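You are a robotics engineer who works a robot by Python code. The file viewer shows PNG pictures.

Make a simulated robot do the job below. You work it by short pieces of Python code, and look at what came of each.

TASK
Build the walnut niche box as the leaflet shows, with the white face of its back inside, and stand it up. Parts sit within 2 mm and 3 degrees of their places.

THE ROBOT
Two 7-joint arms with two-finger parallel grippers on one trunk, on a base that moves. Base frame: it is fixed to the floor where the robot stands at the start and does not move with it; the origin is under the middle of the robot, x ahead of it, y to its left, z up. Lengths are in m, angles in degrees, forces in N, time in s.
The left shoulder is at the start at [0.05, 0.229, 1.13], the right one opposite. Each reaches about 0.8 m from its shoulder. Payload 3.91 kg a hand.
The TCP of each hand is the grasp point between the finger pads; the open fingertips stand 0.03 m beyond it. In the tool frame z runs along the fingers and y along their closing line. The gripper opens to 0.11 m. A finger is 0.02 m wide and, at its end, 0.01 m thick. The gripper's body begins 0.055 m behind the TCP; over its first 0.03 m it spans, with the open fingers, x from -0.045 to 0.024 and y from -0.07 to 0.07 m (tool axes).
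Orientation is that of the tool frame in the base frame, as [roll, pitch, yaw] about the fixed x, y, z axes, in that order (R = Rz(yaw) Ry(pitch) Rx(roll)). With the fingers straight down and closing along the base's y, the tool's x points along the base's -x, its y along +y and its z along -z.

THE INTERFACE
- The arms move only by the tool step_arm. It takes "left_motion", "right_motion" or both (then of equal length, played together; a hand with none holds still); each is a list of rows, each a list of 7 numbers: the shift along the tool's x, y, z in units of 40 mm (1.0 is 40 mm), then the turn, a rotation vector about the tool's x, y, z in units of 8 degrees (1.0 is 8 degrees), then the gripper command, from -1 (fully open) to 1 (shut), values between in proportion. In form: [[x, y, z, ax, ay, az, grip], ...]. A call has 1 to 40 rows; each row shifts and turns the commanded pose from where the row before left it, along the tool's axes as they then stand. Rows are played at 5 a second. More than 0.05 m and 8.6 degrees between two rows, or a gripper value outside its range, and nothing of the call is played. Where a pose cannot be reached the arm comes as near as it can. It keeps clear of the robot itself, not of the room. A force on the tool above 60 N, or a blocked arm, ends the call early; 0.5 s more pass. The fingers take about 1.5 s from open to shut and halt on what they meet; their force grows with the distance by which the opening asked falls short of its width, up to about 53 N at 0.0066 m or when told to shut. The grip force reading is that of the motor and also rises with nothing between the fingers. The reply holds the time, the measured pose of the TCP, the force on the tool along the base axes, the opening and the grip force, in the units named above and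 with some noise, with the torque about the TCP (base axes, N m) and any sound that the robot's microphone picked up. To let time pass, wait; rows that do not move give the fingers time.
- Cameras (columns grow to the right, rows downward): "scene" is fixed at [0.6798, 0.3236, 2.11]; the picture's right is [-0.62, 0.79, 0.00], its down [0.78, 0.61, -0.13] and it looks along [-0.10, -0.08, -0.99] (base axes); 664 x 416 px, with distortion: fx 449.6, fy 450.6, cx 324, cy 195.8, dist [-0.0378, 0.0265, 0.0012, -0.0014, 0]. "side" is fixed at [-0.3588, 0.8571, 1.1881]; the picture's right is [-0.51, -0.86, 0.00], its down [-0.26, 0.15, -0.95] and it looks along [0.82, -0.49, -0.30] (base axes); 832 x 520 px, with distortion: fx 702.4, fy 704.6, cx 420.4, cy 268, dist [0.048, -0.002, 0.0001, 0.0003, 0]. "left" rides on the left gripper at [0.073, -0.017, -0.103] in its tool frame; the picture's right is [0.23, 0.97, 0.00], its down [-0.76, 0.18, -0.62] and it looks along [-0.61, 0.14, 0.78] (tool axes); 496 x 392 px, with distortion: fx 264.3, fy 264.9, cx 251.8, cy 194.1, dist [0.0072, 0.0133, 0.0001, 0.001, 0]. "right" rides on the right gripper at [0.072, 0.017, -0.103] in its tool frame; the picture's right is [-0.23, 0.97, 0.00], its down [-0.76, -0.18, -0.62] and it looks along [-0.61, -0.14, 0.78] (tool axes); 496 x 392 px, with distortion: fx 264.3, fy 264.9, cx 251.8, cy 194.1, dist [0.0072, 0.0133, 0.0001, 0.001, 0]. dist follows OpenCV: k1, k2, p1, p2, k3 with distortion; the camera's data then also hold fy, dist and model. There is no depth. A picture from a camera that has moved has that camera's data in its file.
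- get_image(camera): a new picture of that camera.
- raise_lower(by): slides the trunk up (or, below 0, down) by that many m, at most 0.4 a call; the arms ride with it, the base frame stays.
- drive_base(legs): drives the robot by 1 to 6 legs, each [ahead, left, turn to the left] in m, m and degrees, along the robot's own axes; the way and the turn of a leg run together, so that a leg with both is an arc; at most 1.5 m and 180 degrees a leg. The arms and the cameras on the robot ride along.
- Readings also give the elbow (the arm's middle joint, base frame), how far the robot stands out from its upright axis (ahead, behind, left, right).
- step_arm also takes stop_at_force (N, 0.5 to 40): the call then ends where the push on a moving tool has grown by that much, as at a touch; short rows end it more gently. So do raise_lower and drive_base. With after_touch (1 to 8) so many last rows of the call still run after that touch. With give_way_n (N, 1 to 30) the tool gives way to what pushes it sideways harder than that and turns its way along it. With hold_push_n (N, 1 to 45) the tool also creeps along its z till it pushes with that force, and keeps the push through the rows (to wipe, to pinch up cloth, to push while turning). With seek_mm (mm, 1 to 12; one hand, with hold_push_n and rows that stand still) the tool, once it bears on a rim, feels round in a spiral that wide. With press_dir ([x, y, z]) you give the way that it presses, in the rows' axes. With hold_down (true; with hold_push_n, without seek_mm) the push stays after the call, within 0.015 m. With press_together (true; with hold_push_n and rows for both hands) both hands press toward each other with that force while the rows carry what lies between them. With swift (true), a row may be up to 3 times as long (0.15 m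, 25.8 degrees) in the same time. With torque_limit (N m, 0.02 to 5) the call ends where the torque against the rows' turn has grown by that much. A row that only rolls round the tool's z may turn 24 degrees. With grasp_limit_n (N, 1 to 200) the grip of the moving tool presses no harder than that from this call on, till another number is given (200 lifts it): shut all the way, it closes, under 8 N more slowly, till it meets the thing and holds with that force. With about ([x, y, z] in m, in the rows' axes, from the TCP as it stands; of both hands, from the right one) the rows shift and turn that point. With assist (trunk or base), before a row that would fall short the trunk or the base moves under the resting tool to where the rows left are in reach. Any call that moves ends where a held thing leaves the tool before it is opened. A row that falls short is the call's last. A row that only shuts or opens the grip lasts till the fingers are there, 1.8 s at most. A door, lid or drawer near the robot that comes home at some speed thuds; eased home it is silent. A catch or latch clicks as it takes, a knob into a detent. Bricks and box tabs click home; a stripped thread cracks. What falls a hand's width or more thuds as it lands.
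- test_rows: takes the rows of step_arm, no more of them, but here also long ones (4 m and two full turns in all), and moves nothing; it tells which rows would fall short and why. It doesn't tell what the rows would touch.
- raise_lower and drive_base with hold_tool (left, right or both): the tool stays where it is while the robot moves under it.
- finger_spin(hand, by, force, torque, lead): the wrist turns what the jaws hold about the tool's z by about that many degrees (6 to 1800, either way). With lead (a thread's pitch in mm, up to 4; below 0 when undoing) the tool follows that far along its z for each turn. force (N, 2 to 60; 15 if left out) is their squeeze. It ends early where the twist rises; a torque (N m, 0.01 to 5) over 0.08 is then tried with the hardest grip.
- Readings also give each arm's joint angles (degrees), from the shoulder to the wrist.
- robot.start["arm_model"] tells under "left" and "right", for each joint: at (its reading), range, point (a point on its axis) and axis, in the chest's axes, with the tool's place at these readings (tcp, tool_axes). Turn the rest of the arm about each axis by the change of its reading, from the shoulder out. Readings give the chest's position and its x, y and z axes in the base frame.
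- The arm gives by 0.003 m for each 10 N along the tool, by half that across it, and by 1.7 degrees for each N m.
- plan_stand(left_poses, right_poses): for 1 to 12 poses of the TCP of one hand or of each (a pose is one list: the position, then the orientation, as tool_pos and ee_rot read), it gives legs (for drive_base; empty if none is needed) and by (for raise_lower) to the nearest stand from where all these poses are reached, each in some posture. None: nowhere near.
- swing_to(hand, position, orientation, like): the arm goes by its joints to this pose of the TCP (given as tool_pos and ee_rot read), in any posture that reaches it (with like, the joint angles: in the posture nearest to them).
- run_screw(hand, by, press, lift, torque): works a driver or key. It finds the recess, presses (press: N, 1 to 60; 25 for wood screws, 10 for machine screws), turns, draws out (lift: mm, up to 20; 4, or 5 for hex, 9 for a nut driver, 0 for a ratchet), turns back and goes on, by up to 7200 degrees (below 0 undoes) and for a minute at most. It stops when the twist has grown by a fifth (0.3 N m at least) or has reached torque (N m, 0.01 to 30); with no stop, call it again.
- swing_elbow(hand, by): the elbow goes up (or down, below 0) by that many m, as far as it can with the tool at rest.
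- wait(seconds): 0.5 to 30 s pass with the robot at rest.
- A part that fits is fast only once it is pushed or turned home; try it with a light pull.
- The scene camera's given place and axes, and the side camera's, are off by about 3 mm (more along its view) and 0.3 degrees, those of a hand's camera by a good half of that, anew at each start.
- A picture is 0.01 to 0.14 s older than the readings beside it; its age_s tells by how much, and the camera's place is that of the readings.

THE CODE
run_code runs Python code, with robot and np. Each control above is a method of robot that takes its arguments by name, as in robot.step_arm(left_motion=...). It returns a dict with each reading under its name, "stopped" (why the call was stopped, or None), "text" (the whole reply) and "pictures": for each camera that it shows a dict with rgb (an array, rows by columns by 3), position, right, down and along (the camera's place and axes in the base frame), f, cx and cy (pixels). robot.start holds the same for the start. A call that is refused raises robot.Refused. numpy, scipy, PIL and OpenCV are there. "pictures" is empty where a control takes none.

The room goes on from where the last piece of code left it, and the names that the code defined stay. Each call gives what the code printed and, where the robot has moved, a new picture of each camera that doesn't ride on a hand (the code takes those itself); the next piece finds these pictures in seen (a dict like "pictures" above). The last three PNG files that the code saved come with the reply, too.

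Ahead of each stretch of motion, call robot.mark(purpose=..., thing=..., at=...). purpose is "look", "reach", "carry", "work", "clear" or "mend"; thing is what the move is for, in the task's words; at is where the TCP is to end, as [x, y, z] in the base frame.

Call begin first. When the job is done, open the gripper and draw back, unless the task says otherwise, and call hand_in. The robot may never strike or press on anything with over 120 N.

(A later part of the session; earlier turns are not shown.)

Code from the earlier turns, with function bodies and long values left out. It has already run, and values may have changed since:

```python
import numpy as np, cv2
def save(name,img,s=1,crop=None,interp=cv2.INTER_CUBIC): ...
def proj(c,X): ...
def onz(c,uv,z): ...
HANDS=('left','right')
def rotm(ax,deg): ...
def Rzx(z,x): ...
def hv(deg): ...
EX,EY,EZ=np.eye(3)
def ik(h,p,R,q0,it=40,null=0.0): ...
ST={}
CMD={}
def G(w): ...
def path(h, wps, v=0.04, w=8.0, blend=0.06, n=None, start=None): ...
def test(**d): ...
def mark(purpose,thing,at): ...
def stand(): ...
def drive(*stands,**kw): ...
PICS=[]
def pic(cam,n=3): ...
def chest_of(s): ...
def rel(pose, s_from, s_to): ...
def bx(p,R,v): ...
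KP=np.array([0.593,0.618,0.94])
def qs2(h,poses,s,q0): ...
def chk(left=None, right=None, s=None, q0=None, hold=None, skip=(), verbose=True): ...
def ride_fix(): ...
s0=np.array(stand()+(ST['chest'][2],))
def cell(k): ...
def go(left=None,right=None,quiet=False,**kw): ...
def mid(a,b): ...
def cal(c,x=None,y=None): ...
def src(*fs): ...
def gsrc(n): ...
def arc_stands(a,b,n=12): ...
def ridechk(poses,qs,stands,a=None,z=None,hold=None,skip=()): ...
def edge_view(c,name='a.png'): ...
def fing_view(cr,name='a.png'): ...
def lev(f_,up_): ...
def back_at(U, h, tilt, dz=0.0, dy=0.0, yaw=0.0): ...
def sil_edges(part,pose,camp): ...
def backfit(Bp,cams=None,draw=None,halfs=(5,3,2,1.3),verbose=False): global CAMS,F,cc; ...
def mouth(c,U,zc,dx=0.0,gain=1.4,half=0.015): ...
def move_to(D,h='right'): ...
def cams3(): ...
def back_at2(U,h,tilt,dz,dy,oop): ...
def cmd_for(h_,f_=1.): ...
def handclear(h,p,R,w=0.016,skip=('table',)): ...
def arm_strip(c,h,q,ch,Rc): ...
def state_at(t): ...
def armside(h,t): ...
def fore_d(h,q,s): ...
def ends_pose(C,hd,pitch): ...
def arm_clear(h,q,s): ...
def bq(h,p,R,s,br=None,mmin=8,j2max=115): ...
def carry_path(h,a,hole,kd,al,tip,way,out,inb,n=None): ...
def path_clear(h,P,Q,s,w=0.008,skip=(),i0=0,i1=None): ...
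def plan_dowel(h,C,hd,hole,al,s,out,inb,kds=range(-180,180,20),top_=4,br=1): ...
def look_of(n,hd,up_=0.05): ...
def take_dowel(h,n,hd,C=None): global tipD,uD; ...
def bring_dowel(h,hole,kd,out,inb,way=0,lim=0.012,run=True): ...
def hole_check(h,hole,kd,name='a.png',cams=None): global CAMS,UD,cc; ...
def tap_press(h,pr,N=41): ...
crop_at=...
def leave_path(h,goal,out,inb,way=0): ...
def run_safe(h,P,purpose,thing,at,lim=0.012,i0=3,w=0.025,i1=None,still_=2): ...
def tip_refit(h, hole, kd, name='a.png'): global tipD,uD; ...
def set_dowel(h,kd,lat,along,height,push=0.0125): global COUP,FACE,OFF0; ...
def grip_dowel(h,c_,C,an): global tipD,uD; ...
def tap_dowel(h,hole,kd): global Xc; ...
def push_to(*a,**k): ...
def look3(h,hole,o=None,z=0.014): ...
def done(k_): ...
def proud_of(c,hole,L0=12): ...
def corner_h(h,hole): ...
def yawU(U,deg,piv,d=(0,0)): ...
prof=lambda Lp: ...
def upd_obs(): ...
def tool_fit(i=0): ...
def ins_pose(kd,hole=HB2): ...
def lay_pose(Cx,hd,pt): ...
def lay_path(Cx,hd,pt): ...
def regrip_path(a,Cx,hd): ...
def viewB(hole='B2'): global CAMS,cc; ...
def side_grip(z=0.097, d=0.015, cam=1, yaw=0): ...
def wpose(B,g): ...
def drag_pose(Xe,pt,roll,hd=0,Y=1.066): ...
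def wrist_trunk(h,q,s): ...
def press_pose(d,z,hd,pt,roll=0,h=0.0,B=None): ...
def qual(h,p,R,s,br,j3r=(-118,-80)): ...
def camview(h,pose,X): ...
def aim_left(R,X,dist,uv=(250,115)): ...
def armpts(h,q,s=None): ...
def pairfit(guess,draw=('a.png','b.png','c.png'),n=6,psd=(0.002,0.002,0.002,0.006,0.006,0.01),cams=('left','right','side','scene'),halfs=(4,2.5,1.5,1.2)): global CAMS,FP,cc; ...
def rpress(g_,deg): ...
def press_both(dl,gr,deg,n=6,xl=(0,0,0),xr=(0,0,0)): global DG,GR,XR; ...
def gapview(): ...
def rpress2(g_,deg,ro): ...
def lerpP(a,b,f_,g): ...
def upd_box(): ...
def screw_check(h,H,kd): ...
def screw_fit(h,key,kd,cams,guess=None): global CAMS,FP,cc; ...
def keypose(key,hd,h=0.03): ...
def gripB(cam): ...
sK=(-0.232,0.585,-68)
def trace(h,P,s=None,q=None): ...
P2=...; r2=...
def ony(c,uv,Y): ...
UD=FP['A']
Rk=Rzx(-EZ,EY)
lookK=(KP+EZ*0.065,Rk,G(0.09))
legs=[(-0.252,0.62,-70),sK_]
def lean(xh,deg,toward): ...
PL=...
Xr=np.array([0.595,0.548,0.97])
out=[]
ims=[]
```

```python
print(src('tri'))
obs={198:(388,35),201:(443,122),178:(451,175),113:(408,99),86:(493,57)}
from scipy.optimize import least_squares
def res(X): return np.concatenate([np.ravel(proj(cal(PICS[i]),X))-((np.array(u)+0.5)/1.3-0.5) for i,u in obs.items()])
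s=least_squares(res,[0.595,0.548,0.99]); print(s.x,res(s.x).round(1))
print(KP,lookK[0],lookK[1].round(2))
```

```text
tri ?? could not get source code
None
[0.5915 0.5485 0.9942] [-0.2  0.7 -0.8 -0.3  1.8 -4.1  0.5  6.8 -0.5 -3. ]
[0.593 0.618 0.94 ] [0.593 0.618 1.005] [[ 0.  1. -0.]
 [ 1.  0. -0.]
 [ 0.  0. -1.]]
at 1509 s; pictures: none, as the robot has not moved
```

```python
r=qs2('left',PL,None,ST['left']['q'])
for P,q in zip(PL,r['Q']): print(P[0].round(3),P[1][:,2].round(2),'xh %.0f'%np.degrees(np.arctan2(P[1][1,0],P[1][0,0])),'g %.2f'%P[2],q.round(0))
print(legs, stand())
import inspect
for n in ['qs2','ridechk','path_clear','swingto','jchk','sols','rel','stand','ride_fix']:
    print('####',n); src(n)
```

```text
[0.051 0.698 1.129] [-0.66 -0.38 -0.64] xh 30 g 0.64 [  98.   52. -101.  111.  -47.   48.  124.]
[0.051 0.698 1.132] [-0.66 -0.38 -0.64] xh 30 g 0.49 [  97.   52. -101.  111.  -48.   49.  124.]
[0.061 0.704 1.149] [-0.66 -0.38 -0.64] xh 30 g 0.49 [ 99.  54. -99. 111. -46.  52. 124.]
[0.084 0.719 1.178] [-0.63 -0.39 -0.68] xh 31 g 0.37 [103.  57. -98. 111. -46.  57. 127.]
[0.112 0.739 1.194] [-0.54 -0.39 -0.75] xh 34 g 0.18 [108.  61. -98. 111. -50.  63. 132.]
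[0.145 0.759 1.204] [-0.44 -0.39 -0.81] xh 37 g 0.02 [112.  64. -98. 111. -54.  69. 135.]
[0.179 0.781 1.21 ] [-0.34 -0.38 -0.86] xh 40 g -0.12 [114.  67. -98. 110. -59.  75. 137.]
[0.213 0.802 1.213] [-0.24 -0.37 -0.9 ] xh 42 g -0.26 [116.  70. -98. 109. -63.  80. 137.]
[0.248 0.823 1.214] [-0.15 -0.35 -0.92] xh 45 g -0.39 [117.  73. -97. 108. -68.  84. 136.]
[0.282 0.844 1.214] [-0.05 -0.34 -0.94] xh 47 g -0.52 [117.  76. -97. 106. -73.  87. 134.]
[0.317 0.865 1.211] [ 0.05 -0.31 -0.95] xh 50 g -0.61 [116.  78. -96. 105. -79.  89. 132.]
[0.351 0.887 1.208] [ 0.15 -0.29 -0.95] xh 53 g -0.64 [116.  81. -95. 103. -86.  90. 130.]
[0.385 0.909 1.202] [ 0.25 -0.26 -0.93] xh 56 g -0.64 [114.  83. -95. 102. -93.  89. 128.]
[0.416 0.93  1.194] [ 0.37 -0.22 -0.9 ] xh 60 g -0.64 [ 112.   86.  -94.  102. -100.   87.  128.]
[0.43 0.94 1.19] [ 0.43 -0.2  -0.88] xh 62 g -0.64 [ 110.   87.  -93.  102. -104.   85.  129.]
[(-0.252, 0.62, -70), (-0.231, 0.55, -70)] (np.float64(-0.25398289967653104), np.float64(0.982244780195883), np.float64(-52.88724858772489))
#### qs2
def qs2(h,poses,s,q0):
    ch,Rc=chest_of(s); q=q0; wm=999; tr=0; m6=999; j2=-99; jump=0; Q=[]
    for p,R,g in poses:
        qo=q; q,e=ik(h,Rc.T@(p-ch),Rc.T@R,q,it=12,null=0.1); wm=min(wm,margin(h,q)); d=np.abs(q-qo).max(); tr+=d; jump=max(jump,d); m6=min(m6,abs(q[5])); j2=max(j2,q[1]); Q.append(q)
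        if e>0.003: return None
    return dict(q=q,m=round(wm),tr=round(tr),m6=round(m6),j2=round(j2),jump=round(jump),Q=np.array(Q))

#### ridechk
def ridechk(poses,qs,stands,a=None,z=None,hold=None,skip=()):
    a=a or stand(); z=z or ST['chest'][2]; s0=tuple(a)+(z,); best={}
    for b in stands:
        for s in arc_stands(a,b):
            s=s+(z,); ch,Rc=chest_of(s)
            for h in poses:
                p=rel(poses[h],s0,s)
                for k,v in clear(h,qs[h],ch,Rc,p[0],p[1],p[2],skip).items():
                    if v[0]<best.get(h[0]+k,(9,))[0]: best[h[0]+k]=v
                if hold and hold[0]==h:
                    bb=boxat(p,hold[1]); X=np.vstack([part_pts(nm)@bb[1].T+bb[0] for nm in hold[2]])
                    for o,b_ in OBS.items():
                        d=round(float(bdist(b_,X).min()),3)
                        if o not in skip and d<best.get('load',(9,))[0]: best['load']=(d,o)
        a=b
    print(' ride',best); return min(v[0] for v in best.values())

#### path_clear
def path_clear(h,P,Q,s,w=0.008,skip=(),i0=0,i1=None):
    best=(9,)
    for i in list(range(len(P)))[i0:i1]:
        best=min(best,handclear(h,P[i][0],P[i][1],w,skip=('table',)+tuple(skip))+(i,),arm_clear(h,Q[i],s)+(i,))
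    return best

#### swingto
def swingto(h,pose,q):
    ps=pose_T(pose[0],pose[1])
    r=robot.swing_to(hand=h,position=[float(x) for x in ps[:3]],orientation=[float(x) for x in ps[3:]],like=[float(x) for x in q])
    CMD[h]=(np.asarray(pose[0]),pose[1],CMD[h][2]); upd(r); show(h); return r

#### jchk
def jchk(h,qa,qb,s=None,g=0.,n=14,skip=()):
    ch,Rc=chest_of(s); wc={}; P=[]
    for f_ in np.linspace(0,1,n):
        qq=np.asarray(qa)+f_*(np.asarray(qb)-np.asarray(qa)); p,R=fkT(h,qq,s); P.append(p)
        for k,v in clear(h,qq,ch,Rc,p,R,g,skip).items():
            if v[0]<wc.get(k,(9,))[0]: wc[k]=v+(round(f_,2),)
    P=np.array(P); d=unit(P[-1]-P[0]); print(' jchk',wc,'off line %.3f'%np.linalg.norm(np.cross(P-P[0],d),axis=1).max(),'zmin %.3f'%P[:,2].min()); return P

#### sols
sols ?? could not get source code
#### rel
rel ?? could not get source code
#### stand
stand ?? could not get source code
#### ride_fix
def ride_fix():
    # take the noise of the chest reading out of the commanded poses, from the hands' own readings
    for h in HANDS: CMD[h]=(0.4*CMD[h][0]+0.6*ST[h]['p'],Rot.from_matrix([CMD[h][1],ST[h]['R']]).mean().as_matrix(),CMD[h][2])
at 1509 s; pictures: none, as the robot has not moved
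```

```python
PL_old=PL
Hd=(np.array([0.43,0.94,1.19]),lean(135,28,-25),G(0.09))
mid=(np.array([0.13,0.75,1.205]),PL_old[4][1]@rotm(EZ,-8),G(0.05))
PL=path('left',[PL_old[1],(PL_old[3][0],PL_old[2][1],PL_old[3][2]),(np.array([0.24,0.82,1.215]),lean(78,20,-115),G(0.075)),Hd],v=0.04,w=8.3,blend=0.04)
PL=PL_old[:2]+path('left',[(PL_old[3][0],PL_old[2][1],PL_old[3][2]),(np.array([0.24,0.82,1.215]),lean(80,20,-115),G(0.075)),Hd],v=0.04,w=8.3,blend=0.04,start=PL_old[1])
r=qs2('left',PL,None,ST['left']['q'])
for P,q in zip(PL,r['Q']): print(P[0].round(3),P[1][:,2].round(2),'xh %.0f'%np.degrees(np.arctan2(P[1][1,0],P[1][0,0])),'g %.2f'%P[2],q.round(0))
chk(left=PL); print(path_clear('left',PL,r['Q'],None,w=0.025,i0=3))
ridechk({'left':Hd,'right':CMD['right']},{'left':r['q'],'right':ST['right']['q']},legs)
s0=tuple(stand())+(ST['chest'][2],); sK=legs[-1]+(ST['chest'][2],)
Hd2=rel(Hd,s0,sK); print(Hd2[0],Hd2[1].round(2))
Rk=Rzx(-EZ,hv(-90)); lookK=(KP+[0,0,0.065],Rk,G(0.088))
P2=path('left',[(np.array([0.56,0.56,1.15]),lean(200,14,-10),G(0.088)),(KP+[-0.004,-0.006,0.12],lean(262,3,-10),G(0.088)),lookK],start=Hd2,w=8.3)
r2=qs2('left',P2,sK,r['q'])
for P,q in zip(P2,r2['Q']): print(P[0].round(3),P[1][:,2].round(2),'xh %.0f'%np.degrees(np.arctan2(P[1][1,0],P[1][0,0])),q.round(0))
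chk(left=P2,s=sK,q0={'left':r['q']}); print(path_clear('left',P2,r2['Q'],sK,w=0.09))
```

```text
Traceback (most recent call last):
  File "code461", line 7, in <module>
    for P,q in zip(PL,r['Q']): print(P[0].round(3),P[1][:,2].round(2),'xh %.0f'%np.degrees(np.arctan2(P[1][1,0],P[1][0,0])),'g %.2f'%P[2],q.round(0))
                      ~^^^^^
TypeError: 'NoneType' object is not subscriptable
at 1509 s; pictures: none, as the robot has not moved
```

```python
def xh(R): return np.degrees(np.arctan2(R[1,0],R[0,0]))
for P in PL: print(P[0].round(3),P[1][:,2].round(2),'xh %.0f'%xh(P[1]))
print(lean(62,28,-25)[:,2],lean(80,20,-115)[:,2],lean(135,28,-25)[:,2])
```

```text
[0.051 0.698 1.129] [-0.66 -0.38 -0.64] xh 30
[0.051 0.698 1.132] [-0.66 -0.38 -0.64] xh 30
[0.062 0.705 1.147] [-0.66 -0.38 -0.64] xh 30
[0.083 0.719 1.173] [-0.65 -0.39 -0.65] xh 31
[0.105 0.733 1.183] [-0.6  -0.41 -0.69] xh 39
[0.127 0.747 1.188] [-0.52 -0.42 -0.74] xh 47
[0.149 0.762 1.193] [-0.45 -0.42 -0.79] xh 54
[0.172 0.776 1.199] [-0.37 -0.41 -0.83] xh 61
[0.194 0.79  1.204] [-0.29 -0.39 -0.87] xh 68
[0.216 0.805 1.209] [-0.22 -0.36 -0.91] xh 74
[0.239 0.82  1.213] [-0.15 -0.33 -0.93] xh 81
[0.264 0.835 1.212] [-0.07 -0.33 -0.94] xh 87
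[0.29  0.851 1.208] [ 0.01 -0.34 -0.94] xh 94
[0.315 0.867 1.205] [ 0.09 -0.34 -0.94] xh 101
[0.341 0.884 1.202] [ 0.17 -0.32 -0.93] xh 108
[0.366 0.9   1.198] [ 0.25 -0.3  -0.92] xh 115
[0.392 0.916 1.195] [ 0.33 -0.27 -0.91] xh 122
[0.417 0.932 1.192] [ 0.39 -0.22 -0.89] xh 129
[0.43 0.94 1.19] [ 0.43 -0.2  -0.88] xh 133
[ 0.4255 -0.1984 -0.8829] [-0.1445 -0.31   -0.9397] [ 0.4255 -0.1984 -0.8829]
at 1509 s; pictures: none, as the robot has not moved
```

```python
Hd=(np.array([0.43,0.94,1.19]),lean(-25,28,-25),G(0.09))
PL=PL_old[:2]+path('left',[(PL_old[3][0],PL_old[2][1],PL_old[3][2]),(np.array([0.24,0.82,1.215]),lean(5,22,-115),G(0.075)),Hd],v=0.04,w=8.3,blend=0.04,start=PL_old[1])
r=qs2('left',PL,None,ST['left']['q'])
for P,q in zip(PL,r['Q']): print(P[0].round(3),P[1][:,2].round(2),'xh %.0f'%xh(P[1]),'g %.2f'%P[2],q.round(0))
chk(left=PL); print(path_clear('left',PL,r['Q'],None,w=0.025,i0=3))
ridechk({'left':Hd,'right':CMD['right']},{'left':r['q'],'right':ST['right']['q']},legs)
s0=tuple(stand())+(ST['chest'][2],); sK=legs[-1]+(ST['chest'][2],)
Hd2=rel(Hd,s0,sK); print(Hd2[0],Hd2[1].round(2))
Rk=Rzx(-EZ,hv(-90)); lookK=(KP+[0,0,0.065],Rk,G(0.088))
P2=path('left',[(np.array([0.555,0.56,1.14]),lean(-80,14,-10),G(0.088)),(KP+[-0.004,-0.004,0.115],lean(-90,2,-10),G(0.088)),lookK],start=Hd2,w=8.3)
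r2=qs2('left',P2,sK,r['q'])
for P,q in zip(P2,r2['Q']): print(P[0].round(3),P[1][:,2].round(2),'xh %.0f'%xh(P[1]),q.round(0))
chk(left=P2,s=sK,q0={'left':r['q']}); print(path_clear('left',P2,r2['Q'],sK,w=0.09))
```

```text
[0.051 0.698 1.129] [-0.66 -0.38 -0.64] xh 30 g 0.64 [  98.   52. -101.  111.  -47.   48.  124.]
[0.051 0.698 1.132] [-0.66 -0.38 -0.64] xh 30 g 0.49 [  97.   52. -101.  111.  -48.   49.  124.]
[0.062 0.705 1.147] [-0.66 -0.38 -0.64] xh 30 g 0.45 [ 98.  54. -99. 111. -46.  52. 124.]
[0.085 0.72  1.174] [-0.65 -0.38 -0.66] xh 29 g 0.36 [101.  57. -97. 110. -45.  58. 123.]
[0.112 0.738 1.184] [-0.59 -0.36 -0.72] xh 23 g 0.23 [104.  60. -96. 109. -48.  64. 120.]
[0.14  0.756 1.191] [-0.51 -0.35 -0.79] xh 17 g 0.10 [106.  63. -95. 109. -52.  71. 116.]
[0.169 0.774 1.198] [-0.41 -0.34 -0.84] xh 12 g -0.03 [108.  66. -94. 108. -56.  76. 111.]
[0.197 0.793 1.205] [-0.32 -0.33 -0.89] xh 8 g -0.17 [110.  68. -93. 108. -61.  81. 106.]
[0.226 0.811 1.211] [-0.21 -0.33 -0.92] xh 5 g -0.29 [111.  71. -92. 108. -66.  85. 100.]
[0.256 0.83  1.212] [-0.11 -0.32 -0.94] xh 1 g -0.38 [112.  73. -91. 107. -71.  88.  92.]
[0.288 0.85  1.209] [-0.02 -0.28 -0.96] xh -3 g -0.43 [112.  75. -91. 106. -77.  91.  83.]
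[0.319 0.87  1.205] [ 0.08 -0.25 -0.96] xh -7 g -0.48 [111.  78. -91. 105. -83.  93.  74.]
[0.351 0.89  1.2  ] [ 0.18 -0.23 -0.96] xh -11 g -0.52 [111.  80. -91. 104. -89.  93.  65.]
[0.383 0.91  1.196] [ 0.28 -0.21 -0.94] xh -16 g -0.57 [110.  83. -91. 104. -95.  91.  55.]
[0.414 0.93  1.192] [ 0.38 -0.2  -0.9 ] xh -22 g -0.61 [ 108.   85.  -91.  103. -102.   88.   46.]
[0.43 0.94 1.19] [ 0.43 -0.2  -0.88] xh -25 g -0.64 [ 107.   87.  -90.  102. -104.   86.   42.]
  left n 16 err 0.0000 margin 22 jump 9 j2max 87 q [ 107.   87.  -90.  102. -104.   86.   42.] el [0.23 1.24 1.27]
  right n 16 err 0.0000 margin 26 jump 0 j2max 69 q [ 73.  69. -70. 118. -76.  55. -65.] el [-0.56  0.53  1.23]
   {'l-arm': (0.066, ('wrist', 'U5', 0)), 'l-hand': (0.017, ('hand', 'U5', 0)), 'l-finger': (0.002, ('finger', 'scrB', 0)), 'r-arm': (0.244, ('wrist', 'U5', 0)), 'r-hand': (0.21, ('hand', 'U5', 0)), 'r-finger': (0.145, ('finger', 'U5', 0)), 'l-r': (0.189, ('finger', 'finger', 1))}
(0.045, 'scrB', 3)
 ride {'larm': (0.068, 'u:scrB'), 'lhand': (0.149, 'h:leaflet'), 'lfinger': (0.089, 'f:leaflet'), 'rarm': (0.265, 'w:U5'), 'rhand': (0.232, 'h:U5'), 'rfinger': (0.174, 'f:U5')}
[0.4103 0.3084 1.19  ] [[ 0.65 -0.67  0.35]
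 [-0.59 -0.74 -0.31]
 [ 0.47  0.   -0.88]]
[0.42  0.324 1.187] [ 0.34 -0.3  -0.89] xh -45 [ 106.   89.  -89.  101. -104.   86.   36.]
[0.438 0.357 1.18 ] [ 0.32 -0.27 -0.91] xh -50 [ 105.   93.  -87.   99. -102.   87.   26.]
[0.456 0.389 1.174] [ 0.3  -0.24 -0.92] xh -56 [ 103.   96.  -86.   97. -101.   88.   15.]
[0.475 0.421 1.168] [ 0.28 -0.21 -0.94] xh -61 [ 102.   99.  -84.   94. -100.   89.    5.]
[0.493 0.453 1.161] [ 0.26 -0.17 -0.95] xh -65 [ 100.  101.  -83.   90. -100.   90.   -6.]
[0.512 0.485 1.155] [ 0.25 -0.13 -0.96] xh -70 [  97.  102.  -82.   86. -100.   90.  -17.]
[0.53  0.517 1.149] [ 0.24 -0.09 -0.96] xh -75 [  95.  103.  -80.   81. -100.   90.  -27.]
[0.548 0.547 1.138] [ 0.23 -0.06 -0.97] xh -79 [  92.  104.  -80.   75. -100.   89.  -38.]
[0.563 0.572 1.118] [ 0.19 -0.04 -0.98] xh -83 [ 89. 103. -81.  68. -97.  88. -48.]
[0.575 0.592 1.09 ] [ 0.12 -0.03 -0.99] xh -86 [ 86. 100. -84.  59. -93.  86. -58.]
[0.586 0.61  1.059] [ 0.05 -0.01 -1.  ] xh -89 [ 83.  96. -88.  46. -87.  84. -69.]
[0.592 0.617 1.024] [ 0.01 -0.   -1.  ] xh -90 [ 79.  91. -94.  37. -77.  80. -75.]
[0.593 0.618 1.005] [-0.  0. -1.] xh -90 [ 74.  89. -96.  33. -71.  78. -78.]
  left n 13 err 0.0000 margin 25 jump 12 j2max 104 q [ 74.  89. -96.  33. -71.  78. -78.] el [0.3  0.66 1.25]
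  right n 13 err 0.0000 margin 26 jump 0 j2max 69 q [ 73.  69. -70. 118. -76.  55. -65.] el [-0.65  0.21  1.23]
   {'l-arm': (0.062, ('upper', 'scrT', 4)), 'l-hand': (0.066, ('hand', 'drivers', 12)), 'l-finger': (0.038, ('finger', 'key', 12)), 'r-arm': (0.446, ('upper', 'U5', 12)), 'r-hand': (0.463, ('hand', 'table', 12)), 'r-finger': (0.38, ('finger', 'table', 12)), 'l-r': (0.328, ('upper', 'upper', 0))}
(0.038, 'key', 12)
at 1509 s; pictures: none, as the robot has not moved
```

```python
if test(left=PL):
    mark('clear','screw',Hd[0]); r=go(left=PL)
    cd=pic('side',4); c=cal(cd); save('a.png',crop_at(c,bx(*UD,(-0.27,-0.07,0.10)),110,1100))
```

```text
test(16 rows): every row is in reach
t 1513.3 stopped None chest [-0.2539  0.9819  1.2606] head -52.9 {"left joints allow a turn about the tool's z of": [210.0, -130.0], 'stops so far': '5, the hardest at 93 N'}
  left p [0.4305 0.9421 1.1905] z [ 0.424 -0.194 -0.885] x [ 0.801 -0.375  0.466] err mm [0.5 2.1 0.5] deg [0.2 0.1 0. ]
     F [0.6 0.2 0.4] M [ 0.    0.   -0.02] w 0.0899 gf 0.0 q [ 114.   87.  -97.  102. -104.   86.   42.] el [0.226 1.238 1.272]
at 1513 s; pictures: scene, side, a.png
```

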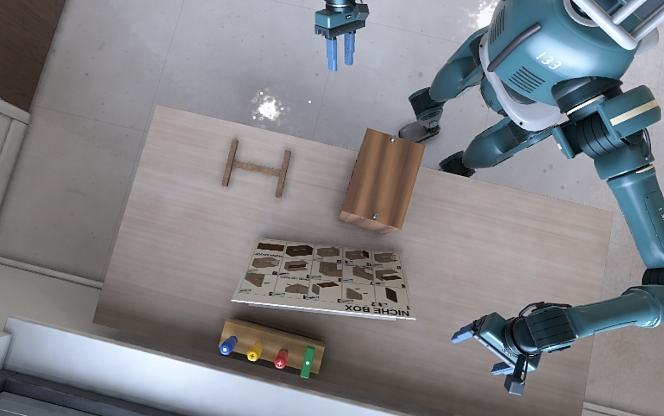

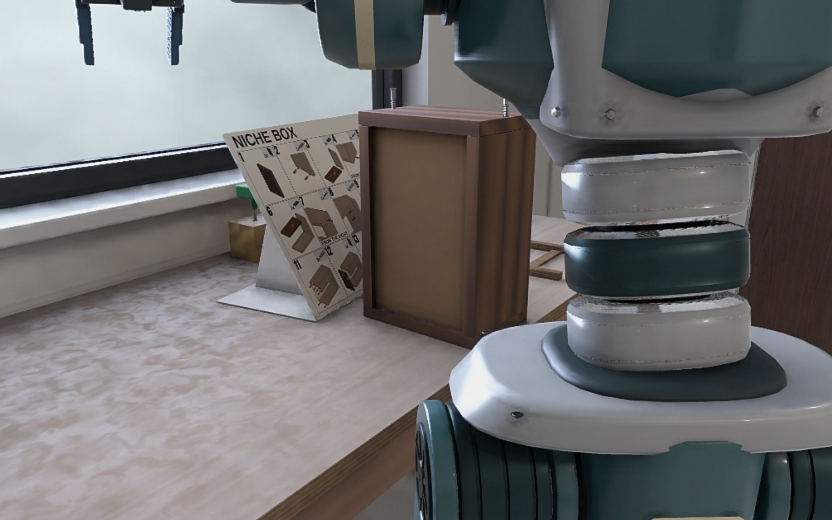

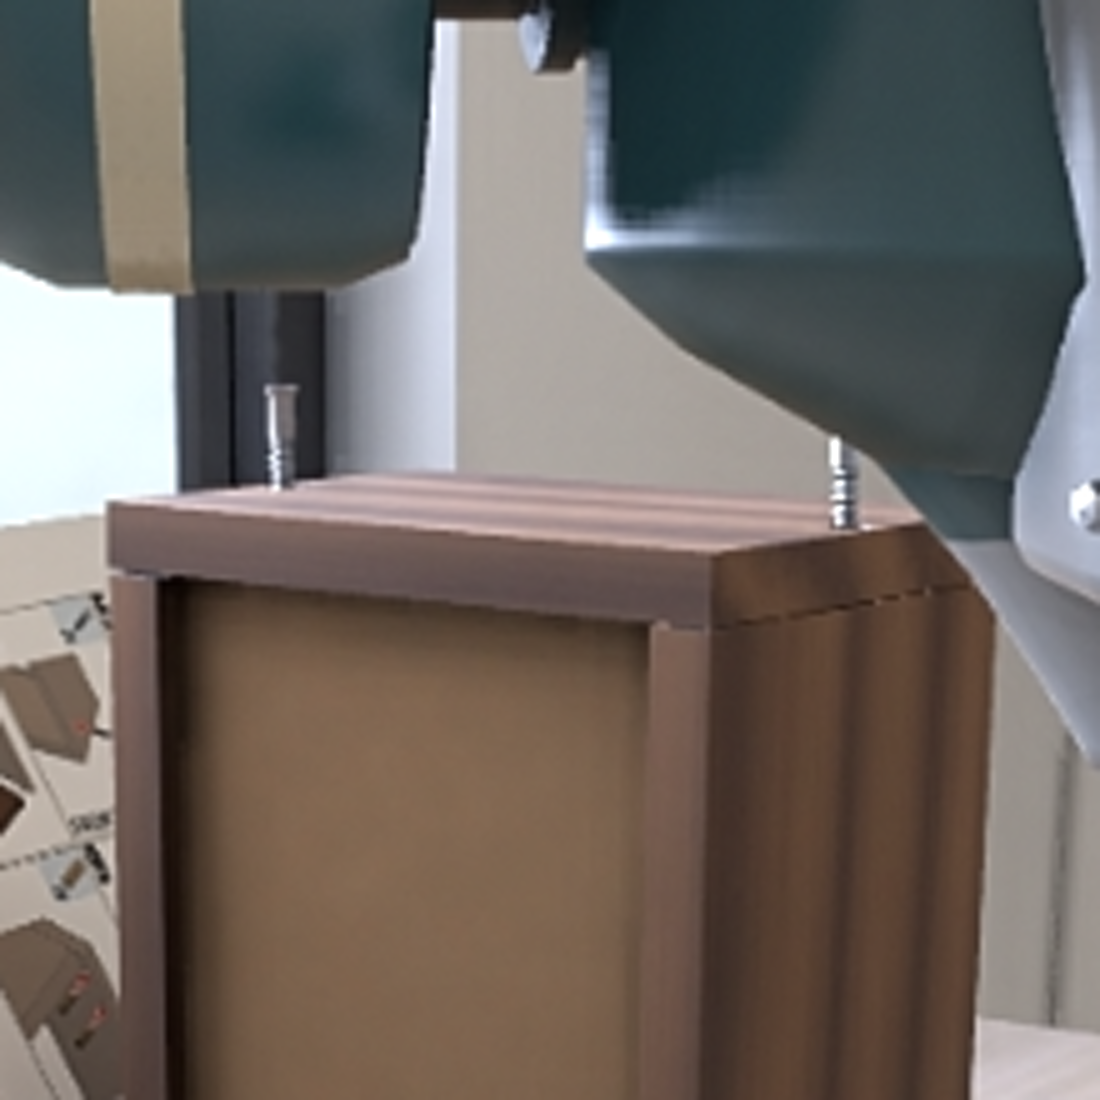

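```python
mark('reach','hex key',KP); r=drive(*legs); ride_fix(); print(stand())
```

```text
t 1516.1 stopped stopped in leg 1: the robot was blocked (the scanner: something stands in the base's way); the commanded pose is now the measured one chest [-0.2484  0.9561  1.2593] head -54.1 {'stops so far': '6, the hardest at 93 N', 'stopped in leg 1': "the robot was blocked (the scanner: something stands in the base's way); the commanded pose is now the measured one"}
  left p [0.4331 0.8999 1.1902] z [ 0.42  -0.203 -0.885] x [ 0.793 -0.392  0.466] err mm [-1.4  0.1  1.5] deg [0.2 0.1 0. ]
     F [ 0.6 -0.1 -0.4] M [-0.01 -0.   -0.02] w 0.0899 gf 0.0 q [ 114.   87.  -97.  102. -104.   86.   42.] el [0.234 1.205 1.274]
  right p [-0.1368  0.4966  1.1318] z [ 0.685  0.174 -0.707] x [0.364 0.76  0.539] err mm [-2.  -1.2  2.6] deg [-0.1 -0.1 -0. ]
     F [ 0.1  0.2 -0.5] M [ 0.01 -0.02  0.  ] w 0.0391 gf 0.1 q [ 74.  69. -70. 119. -76.  55. -65.] el [-0.56   0.515  1.232]
(np.float64(-0.24837673290173207), np.float64(0.9560581253103666), np.float64(-54.092156069956076))
at 1516 s; pictures: scene, side
```

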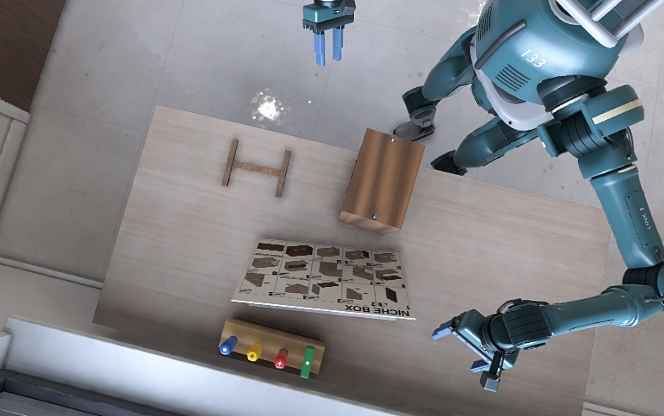

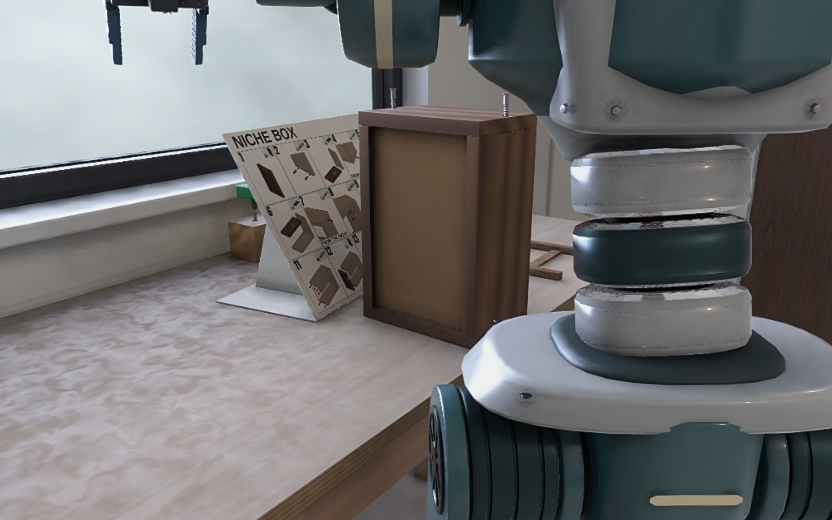

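```python
import io, contextlib
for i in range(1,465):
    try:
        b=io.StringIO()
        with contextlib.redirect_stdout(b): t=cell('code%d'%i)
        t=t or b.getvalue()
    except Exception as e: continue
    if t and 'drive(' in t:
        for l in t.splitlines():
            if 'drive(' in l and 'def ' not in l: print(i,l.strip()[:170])
print({k:type(v) for k,v in PICS[-1].items()})
```

```text
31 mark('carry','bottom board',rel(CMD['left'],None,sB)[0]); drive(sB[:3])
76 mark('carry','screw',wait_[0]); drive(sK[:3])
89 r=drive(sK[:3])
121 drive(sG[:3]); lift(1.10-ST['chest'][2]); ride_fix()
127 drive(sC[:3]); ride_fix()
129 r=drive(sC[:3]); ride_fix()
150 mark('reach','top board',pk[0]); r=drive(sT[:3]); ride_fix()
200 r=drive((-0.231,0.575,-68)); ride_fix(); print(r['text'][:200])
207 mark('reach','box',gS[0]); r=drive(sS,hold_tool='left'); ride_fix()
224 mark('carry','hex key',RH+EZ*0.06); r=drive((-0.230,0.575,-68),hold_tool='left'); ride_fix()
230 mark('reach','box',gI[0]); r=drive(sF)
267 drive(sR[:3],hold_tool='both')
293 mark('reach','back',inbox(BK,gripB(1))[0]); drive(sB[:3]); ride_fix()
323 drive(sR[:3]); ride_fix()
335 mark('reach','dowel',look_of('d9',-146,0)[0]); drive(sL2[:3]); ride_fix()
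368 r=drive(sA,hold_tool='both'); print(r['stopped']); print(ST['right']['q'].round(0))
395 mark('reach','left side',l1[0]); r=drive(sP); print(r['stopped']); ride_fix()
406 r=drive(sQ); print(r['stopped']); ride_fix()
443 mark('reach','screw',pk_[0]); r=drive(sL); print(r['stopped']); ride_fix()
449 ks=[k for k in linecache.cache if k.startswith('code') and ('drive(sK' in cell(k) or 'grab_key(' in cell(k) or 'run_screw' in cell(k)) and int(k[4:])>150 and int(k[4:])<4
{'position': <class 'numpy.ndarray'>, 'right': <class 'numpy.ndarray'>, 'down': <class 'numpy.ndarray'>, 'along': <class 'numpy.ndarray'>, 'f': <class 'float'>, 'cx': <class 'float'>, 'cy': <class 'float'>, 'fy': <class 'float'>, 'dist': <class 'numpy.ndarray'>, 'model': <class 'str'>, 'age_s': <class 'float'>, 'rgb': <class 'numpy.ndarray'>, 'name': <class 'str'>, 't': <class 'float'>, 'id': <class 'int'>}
at 1516 s; pictures: none, as the robot has not moved
```

```python
legs=[(-0.283,0.78,-69),(-0.232,0.555,-70)]
print(np.round(arc_stands(stand(),legs[0],6),3))
m=ridechk({'left':CMD['left'],'right':CMD['right']},{h:ST[h]['q'] for h in HANDS},legs)
if m>0.04:
    mark('reach','hex key',KP); r=drive(*legs); ride_fix(); print(stand())
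```

```text
[[ -0.251   0.926 -56.577]
 [ -0.255   0.896 -59.061]
 [ -0.26    0.867 -61.546]
 [ -0.266   0.838 -64.031]
 [ -0.274   0.809 -66.515]
 [ -0.283   0.78  -69.   ]]
 ride {'larm': (0.066, 'u:scrB'), 'lhand': (0.138, 'h:scrT'), 'lfinger': (0.088, 'f:leaflet'), 'rarm': (0.277, 'w:U5'), 'rhand': (0.246, 'h:U5'), 'rfinger': (0.189, 'f:U5')}
t 1523.5 stopped stopped in leg 2: the robot was blocked (the scanner: something stands in the base's way); the commanded pose is now the measured one chest [-0.2387  0.5744  1.2597] head -70.0 {'stops so far': '7, the hardest at 93 N', 'stopped in leg 2': "the robot was blocked (the scanner: something stands in the base's way); the commanded pose is now the measured one"}
  left p [0.402  0.3345 1.1897] z [ 0.347 -0.312 -0.885] x [ 0.656 -0.594  0.466] err mm [-0.   0.5 -0.3] deg [ 0.1  0.1 -0.1]
     F [-1.2 -0.1  0. ] M [ 0.   -0.02 -0.04] w 0.0899 gf 0.1 q [ 114.   87.  -97.  102. -104.   86.   42.] el [0.294 0.682 1.274]
  right p [-0.256   0.1026  1.1316] z [ 0.707 -0.021 -0.707] x [0.558 0.631 0.539] err mm [-0.   0.5  0.4] deg [-0.1 -0.  -0. ]
     F [0.2 0.  0.3] M [0.01 0.   0.  ] w 0.0391 gf 0.1 q [ 74.  69. -70. 119. -76.  55. -65.] el [-0.662  0.234  1.231]
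(np.float64(-0.23870427173878728), np.float64(0.5743910275732794), np.float64(-69.95275207379555))
at 1523 s; pictures: scene, side
```

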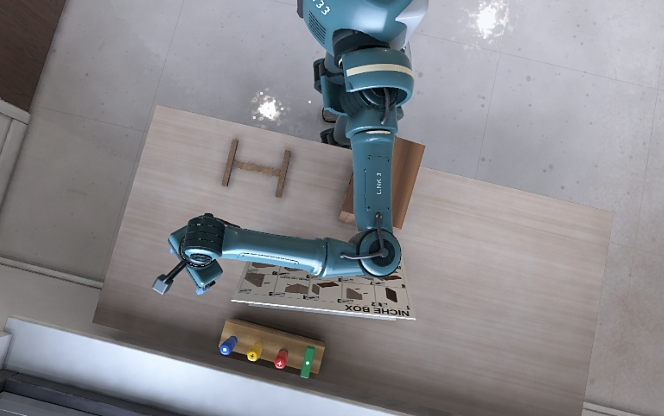

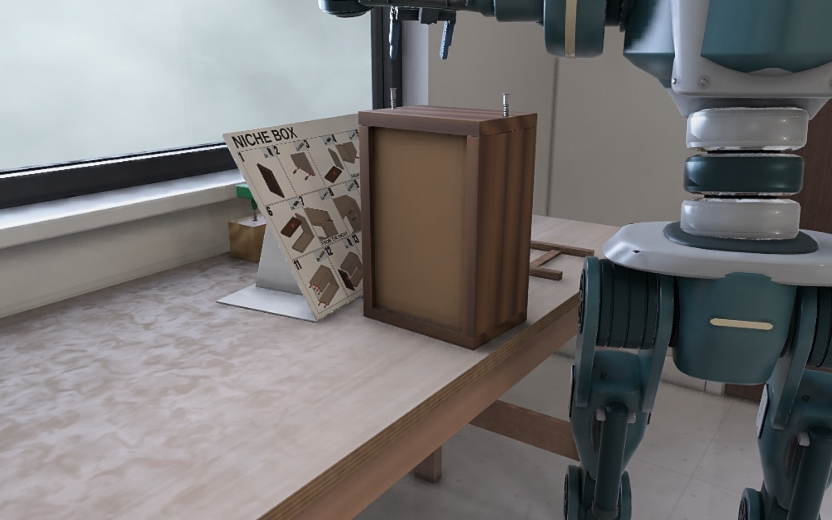

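```python
P2=path('left',[(np.array([0.555,0.565,1.14]),lean(-80,14,-10),G(0.088)),(KP+[-0.004,-0.004,0.115],lean(-90,2,-10),G(0.088)),lookK],w=8.3)
Pg=path('left',[(np.array([0.593,0.616,0.933]),Rk,G(0.088))],start=lookK,v=0.02)
r2=qs2('left',P2+Pg,None,ST['left']['q'])
print(None if r2 is None else r2['Q'][-6:].round(0))
chk(left=P2+Pg,skip=('key',)); test(left=P2+Pg)
for dz in (0,-0.01,-0.02):
    s=tuple(stand())+(ST['chest'][2]+dz,); rr=qs2('left',P2+Pg,s,ST['left']['q']); print(dz,None if rr is None else rr['q'].round(0))
```

```text
None
  left n 17 err 0.0041 margin 3 jump 14 j2max 100 q [ 55.  70. -92.   5. -56.  75. -89.] el [0.3  0.61 1.19]
  right n 17 err 0.0000 margin 25 jump 0 j2max 69 q [ 74.  69. -70. 119. -76.  55. -65.] el [-0.66  0.23  1.23]
   {'l-arm': (0.034, ('wrist', 'drivers', 16)), 'l-hand': (0.023, ('hand', 'drivers', 16)), 'l-finger': (0.006, ('finger', 'sill', 16)), 'r-arm': (0.443, ('upper', 'U5', 0)), 'r-hand': (0.47, ('hand', 'table', 16)), 'r-finger': (0.386, ('finger', 'table', 16)), 'l-r': (0.328, ('upper', 'upper', 0))}
test(17 rows): left hand would fall short: row 17 (row 17: the arm is stretched; short by 0.008 m and 0.0 degrees; the last pose is in reach with the trunk moved by -0.05 m; with assist the robot looks for a place from which the rows are in reach)
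0 None
-0.01 [ 57.  71. -90.   7. -60.  76. -88.]
-0.02 [ 59.  74. -90.  13. -63.  76. -85.]
at 1523 s; pictures: scene, side
```

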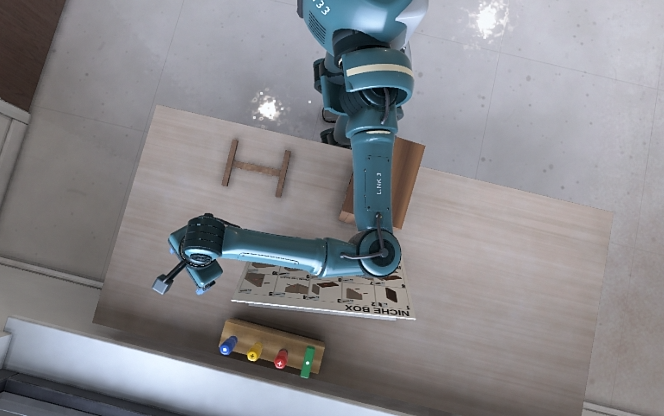

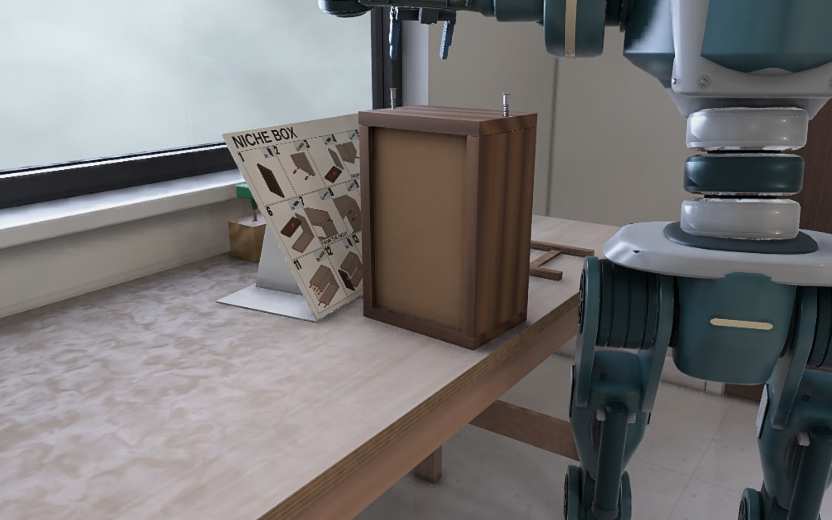

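```python
for n in ['sG','sC','sT','sB','sF','sR','sL2','sA','sP','sQ','sL']:
    if n in globals(): print(n,np.round(globals()[n],3))
s0=tuple(stand())+(ST['chest'][2],)
for s in [(-0.24,0.50,-70,1.20),(-0.24,0.47,-70,1.19),(-0.24,0.47,-70,1.17),(-0.24,0.48,-74,1.19)]:
    st=rel(CMD['left'],s0,s); Pq=path('left',[(np.array([0.555,0.565,1.14]),lean(-80,14,-10),G(0.088)),(KP+[-0.004,-0.004,0.115],lean(-90,2,-10),G(0.088)),lookK],w=8.3,start=st)
    print(s,st[0].round(3)); chk(left=Pq+Pg,s=s,skip=('key',))
c=cal(seen['scene']) if 'name' in seen['scene'] else cal(pic('scene',1))
print(onz(c,np.array([55,30.]),0.0),onz(c,np.array([30,108.]),0.0))
```

```text
sG [ -0.228   0.55  -53.      1.1  ]
sC [-0.05   0.1    0.006]
sT [-0.245  0.19  22.     1.1  ]
sB [ -0.49    0.79  -15.      1.125]
sF [-0.3   0.42 -5.  ]
sR [-0.235  0.38  25.     1.125]
sL2 [ -0.233   1.    -46.      1.127]
sA [ -0.236   1.01  -68.   ]
sP [ -0.48   1.14 -24.  ]
sQ [-0.27  0.36 22.  ]
sL [ -0.238   0.99  -56.   ]
(-0.24, 0.5, -70, 1.2) [0.401 0.259 1.13 ]
  left n 19 err 0.0002 margin 7 jump 14 j2max 106 q [ 53.  80. -73.   9. -72.  81. -94.] el [0.3  0.58 1.16]
  right n 19 err 0.0000 margin 25 jump 0 j2max 69 q [ 74.  69. -70. 119. -76.  55. -65.] el [-0.66  0.16  1.17]
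   {'l-arm': (0.001, ('upper', 'scrT', 5)), 'l-hand': (0.023, ('hand', 'drivers', 18)), 'l-finger': (0.006, ('finger', 'sill', 18)), 'r-arm': (0.459, ('wrist', 'table', 0)), 'r-hand': (0.428, ('hand', 'table', 0)), 'r-finger': (0.344, ('finger', 'table', 18)), 'l-r': (0.328, ('upper', 'upper', 0))}
(-0.24, 0.47, -70, 1.19) [0.401 0.229 1.12 ]
  left n 20 err 0.0043 margin 5 jump 16 j2max 109 q [ 41.  82. -42.   7. -90.  83. -97.] el [0.3  0.56 1.16]
  right n 20 err 0.0000 margin 25 jump 0 j2max 69 q [ 74.  69. -70. 119. -76.  55. -65.] el [-0.66  0.13  1.16]
   {'l-arm': (0.005, ('upper', 'scrT', 5)), 'l-hand': (0.023, ('hand', 'drivers', 19)), 'l-finger': (0.006, ('finger', 'sill', 19)), 'r-arm': (0.452, ('wrist', 'table', 0)), 'r-hand': (0.421, ('hand', 'table', 0)), 'r-finger': (0.337, ('finger', 'table', 19)), 'l-r': (0.328, ('upper', 'upper', 0))}
(-0.24, 0.47, -70, 1.17) [0.401 0.229 1.1  ]
  left n 20 err 0.0022 margin 5 jump 40 j2max 110 q [  46.   82.  -30.    7. -107.   86.  -97.] el [0.3  0.56 1.15]
  right n 20 err 0.0000 margin 25 jump 0 j2max 69 q [ 74.  69. -70. 119. -76.  55. -65.] el [-0.66  0.13  1.14]
   {'l-arm': (-0.005, ('upper', 'scrT', 5)), 'l-hand': (0.023, ('hand', 'drivers', 19)), 'l-finger': (0.006, ('finger', 'sill', 19)), 'r-arm': (0.438, ('wrist', 'table', 0)), 'r-hand': (0.408, ('hand', 'table', 19)), 'r-finger': (0.323, ('finger', 'table', 0)), 'l-r': (0.328, ('upper', 'upper', 0))}
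(-0.24, 0.48, -74, 1.19) [0.382 0.195 1.12 ]
  left n 21 err 0.0039 margin 5 jump 15 j2max 115 q [ 23.  86. -62.   7. -52.  81. -98.] el [0.3  0.56 1.16]
  right n 21 err 0.0000 margin 25 jump 0 j2max 69 q [ 74.  69. -70. 119. -76.  55. -65.] el [-0.68  0.17  1.16]
   {'l-arm': (0.01, ('upper', 'scrT', 6)), 'l-hand': (0.023, ('hand', 'drivers', 20)), 'l-finger': (0.006, ('finger', 'sill', 20)), 'r-arm': (0.468, ('upper', 'U5', 20)), 'r-hand': (0.443, ('hand', 'table', 20)), 'r-finger': (0.36, ('finger', 'table', 20)), 'l-r': (0.328, ('upper', 'upper', 0))}
[-0.4581 -0.9708  0.    ] [-0.0439 -0.967   0.    ]
at 1523 s; pictures: none, as the robot has not moved
```

```python
for s in [(-0.238,0.574,-82,1.26),(-0.233,0.574,-82,1.26),(-0.233,0.574,-86,1.26)]:
    q_,e=ik('left',chest_of(s)[1].T@(CMD['left'][0]-chest_of(s)[0]),chest_of(s)[1].T@CMD['left'][1],ST['left']['q'],it=60,null=0.1)
    print(s,q_.round(0),e); chk(left=P2+Pg,s=s,q0={'left':q_},skip=('key',))
```

```text
(-0.238, 0.574, -82, 1.26) [ 116.  107.  -90.  108. -108.   94.   37.] 1.1977295860942304e-09
  left n 17 err 0.0053 margin 2 jump 36 j2max 119 q [  16.   79. -130.    4.   24.   75.  -97.] el [0.29 0.59 1.18]
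  right n 17 err 0.0000 margin 25 jump 0 j2max 69 q [ 74.  69. -70. 119. -76.  55. -65.] el [-0.72  0.33  1.23]
   {'l-arm': (0.033, ('fore', 'leaflet', 16)), 'l-hand': (0.023, ('hand', 'drivers', 16)), 'l-finger': (0.006, ('finger', 'sill', 16)), 'r-arm': (0.449, ('upper', 'U5', 0)), 'r-hand': (0.528, ('hand', 'table', 16)), 'r-finger': (0.45, ('finger', 'table', 0)), 'l-r': (0.328, ('upper', 'upper', 0))}
(-0.233, 0.574, -82, 1.26) [ 116.  107.  -90.  109. -107.   94.   38.] 1.2738042272322997e-09
  left n 17 err 0.0000 margin 11 jump 37 j2max 120 q [  23.   83. -118.   13.    6.   71.  -96.] el [0.3  0.59 1.2 ]
  right n 17 err 0.0000 margin 25 jump 0 j2max 69 q [ 74.  69. -70. 119. -76.  55. -65.] el [-0.72  0.33  1.23]
   {'l-arm': (0.034, ('wrist', 'drivers', 16)), 'l-hand': (0.023, ('hand', 'drivers', 16)), 'l-finger': (0.006, ('finger', 'sill', 16)), 'r-arm': (0.445, ('upper', 'U5', 16)), 'r-hand': (0.524, ('hand', 'table', 16)), 'r-finger': (0.447, ('finger', 'table', 16)), 'l-r': (0.328, ('upper', 'upper', 0))}
(-0.233, 0.574, -86, 1.26) [ 115.  113.  -87.  111. -108.   96.   36.] 5.8534697603038625e-09
  left n 17 err 0.0033 margin 6 jump 21 j2max 126 q [ 157.  106. -126.    8. -121.   79.  -94.] el [0.3  0.58 1.19]
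  right n 17 err 0.0000 margin 25 jump 0 j2max 69 q [ 74.  69. -70. 119. -76.  55. -65.] el [-0.73  0.36  1.23]
   {'l-arm': (0.034, ('wrist', 'drivers', 16)), 'l-hand': (0.023, ('hand', 'drivers', 16)), 'l-finger': (0.006, ('finger', 'sill', 16)), 'r-arm': (0.446, ('upper', 'U5', 16)), 'r-hand': (0.543, ('hand', 'table', 0)), 'r-finger': (0.469, ('finger', 'table', 0)), 'l-r': (0.328, ('upper', 'upper', 0))}
at 1523 s; pictures: none, as the robot has not moved
```

```python
sK2=(-0.227,0.578,-79)
q_,e=ik('left',chest_of(sK2+(1.26,))[1].T@(CMD['left'][0]-chest_of(sK2+(1.26,))[0]),chest_of(sK2+(1.26,))[1].T@CMD['left'][1],ST['left']['q'],it=60,null=0.1)
print(q_.round(0),arm_clear('left',q_,sK2+(1.26,)))
mark('reach','hex key',KP); r=drive(sK2,hold_tool='left'); ride_fix(); print(stand())
P2=path('left',[(np.array([0.555,0.565,1.14]),lean(-80,14,-10),G(0.088)),(KP+[-0.004,-0.004,0.115],lean(-90,2,-10),G(0.088)),lookK],w=8.3)
chk(left=P2+Pg,skip=('key',)); test(left=P2+Pg)
```

```text
[ 115.  102.  -92.  109. -107.   92.   41.] (0.064, 'u:scrT')
t 1525.3 stopped None chest [-0.2274  0.5771  1.2602] head -78.8 {'stops so far': '7, the hardest at 93 N'}
  left p [0.4014 0.3362 1.1909] z [ 0.351 -0.312 -0.883] x [ 0.657 -0.589  0.469] err mm [-0.6  1.9  1.1] deg [-0.1 -0.1  0.3]
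     F [-1.   0.1  0.1] M [0.   0.01 0.01] w 0.0899 gf 0.0 q [ 114.  102.  -92.  109. -107.   92.   41.] el [0.302 0.67  1.242]
  right p [-0.3179  0.1146  1.1316] z [ 0.695 -0.129 -0.707] x [0.648 0.538 0.539] err mm [-0.9  1.2 -0.3] deg [-0.  0.  0.]
     F [-0.1 -0.   0.1] M [-0.   -0.01  0.  ] w 0.0391 gf 0.1 q [ 74.  69. -70. 119. -76.  55. -65.] el [-0.696  0.307  1.23 ]
(np.float64(-0.22742004690471823), np.float64(0.577095887993741), np.float64(-78.79253763422383))
  left n 17 err 0.0000 margin 22 jump 14 j2max 115 q [  51.   88. -118.   26.  -26.   65.  -88.] el [0.31 0.62 1.23]
  right n 17 err 0.0000 margin 25 jump 0 j2max 69 q [ 74.  69. -70. 119. -76.  55. -65.] el [-0.7   0.31  1.23]
   {'l-arm': (0.034, ('wrist', 'drivers', 16)), 'l-hand': (0.023, ('hand', 'drivers', 16)), 'l-finger': (0.006, ('finger', 'sill', 16)), 'r-arm': (0.438, ('upper', 'U5', 16)), 'r-hand': (0.505, ('hand', 'table', 16)), 'r-finger': (0.426, ('finger', 'table', 16)), 'l-r': (0.328, ('upper', 'upper', 16))}
test(17 rows): every row is in reach
at 1525 s; pictures: scene, side
```

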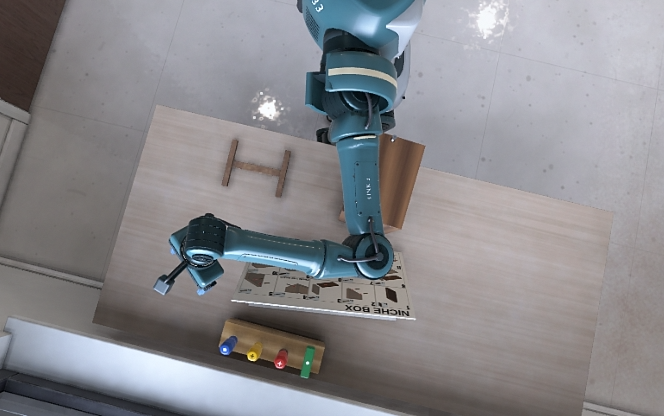

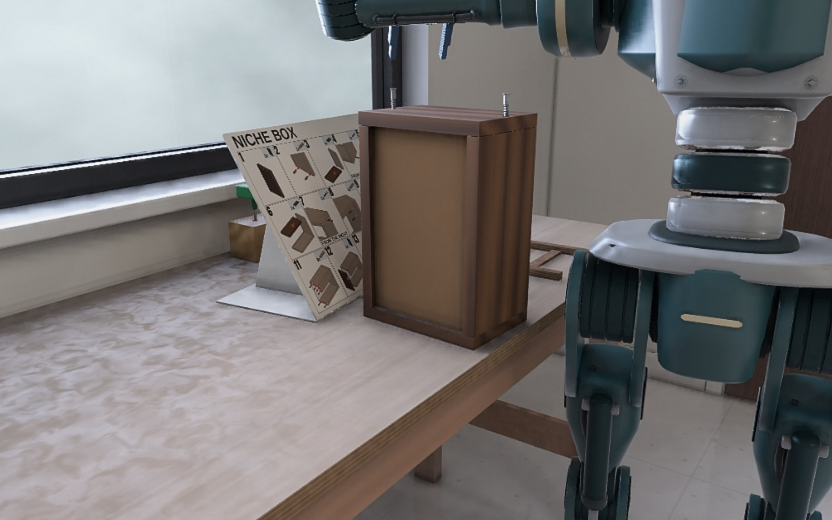

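```python
mark('reach','hex key',KP); r=go(left=P2+[P2[-1]]*2)
cl=pic('left',4); c=cal(cl); uv=np.ravel(proj(c,np.array([0.592,0.616,0.9357]))); print(uv)
im=np.clip(cl['rgb'],0,255).astype(np.uint8).copy(); im=cv2.resize(im,None,fx=2.2,fy=2.2,interpolation=cv2.INTER_CUBIC); cv2.circle(im,tuple(((uv+0.5)*2.2).astype(int)),3,(255,0,0),-1); save('a.png',im)
```

```text
t 1528.2 stopped None chest [-0.2276  0.5771  1.2599] head -78.8 {'left_mean force': [0.04, 0.0, -1.12], 'right_mean force': [0.12, 0.3, -0.09], "left joints allow a turn about the tool's z of": [90.0, -240.0], 'stops so far': '7, the hardest at 93 N'}
  left p [0.5927 0.6203 1.0062] z [-0.002 -0.002 -1.   ] x [ 0.002 -1.     0.002] err mm [-0.3  2.3  1.2] deg [-0.1  0.1  0.1]
     F [0.8 0.6 0.4] M [0.02 0.04 0.01] w 0.0889 gf 0.0 q [ 111.  102. -117.   37.  -87.   82.  -76.] el [0.301 0.674 1.235]
[255.5222 117.7814]
at 1528 s; pictures: scene, side, a.png
```

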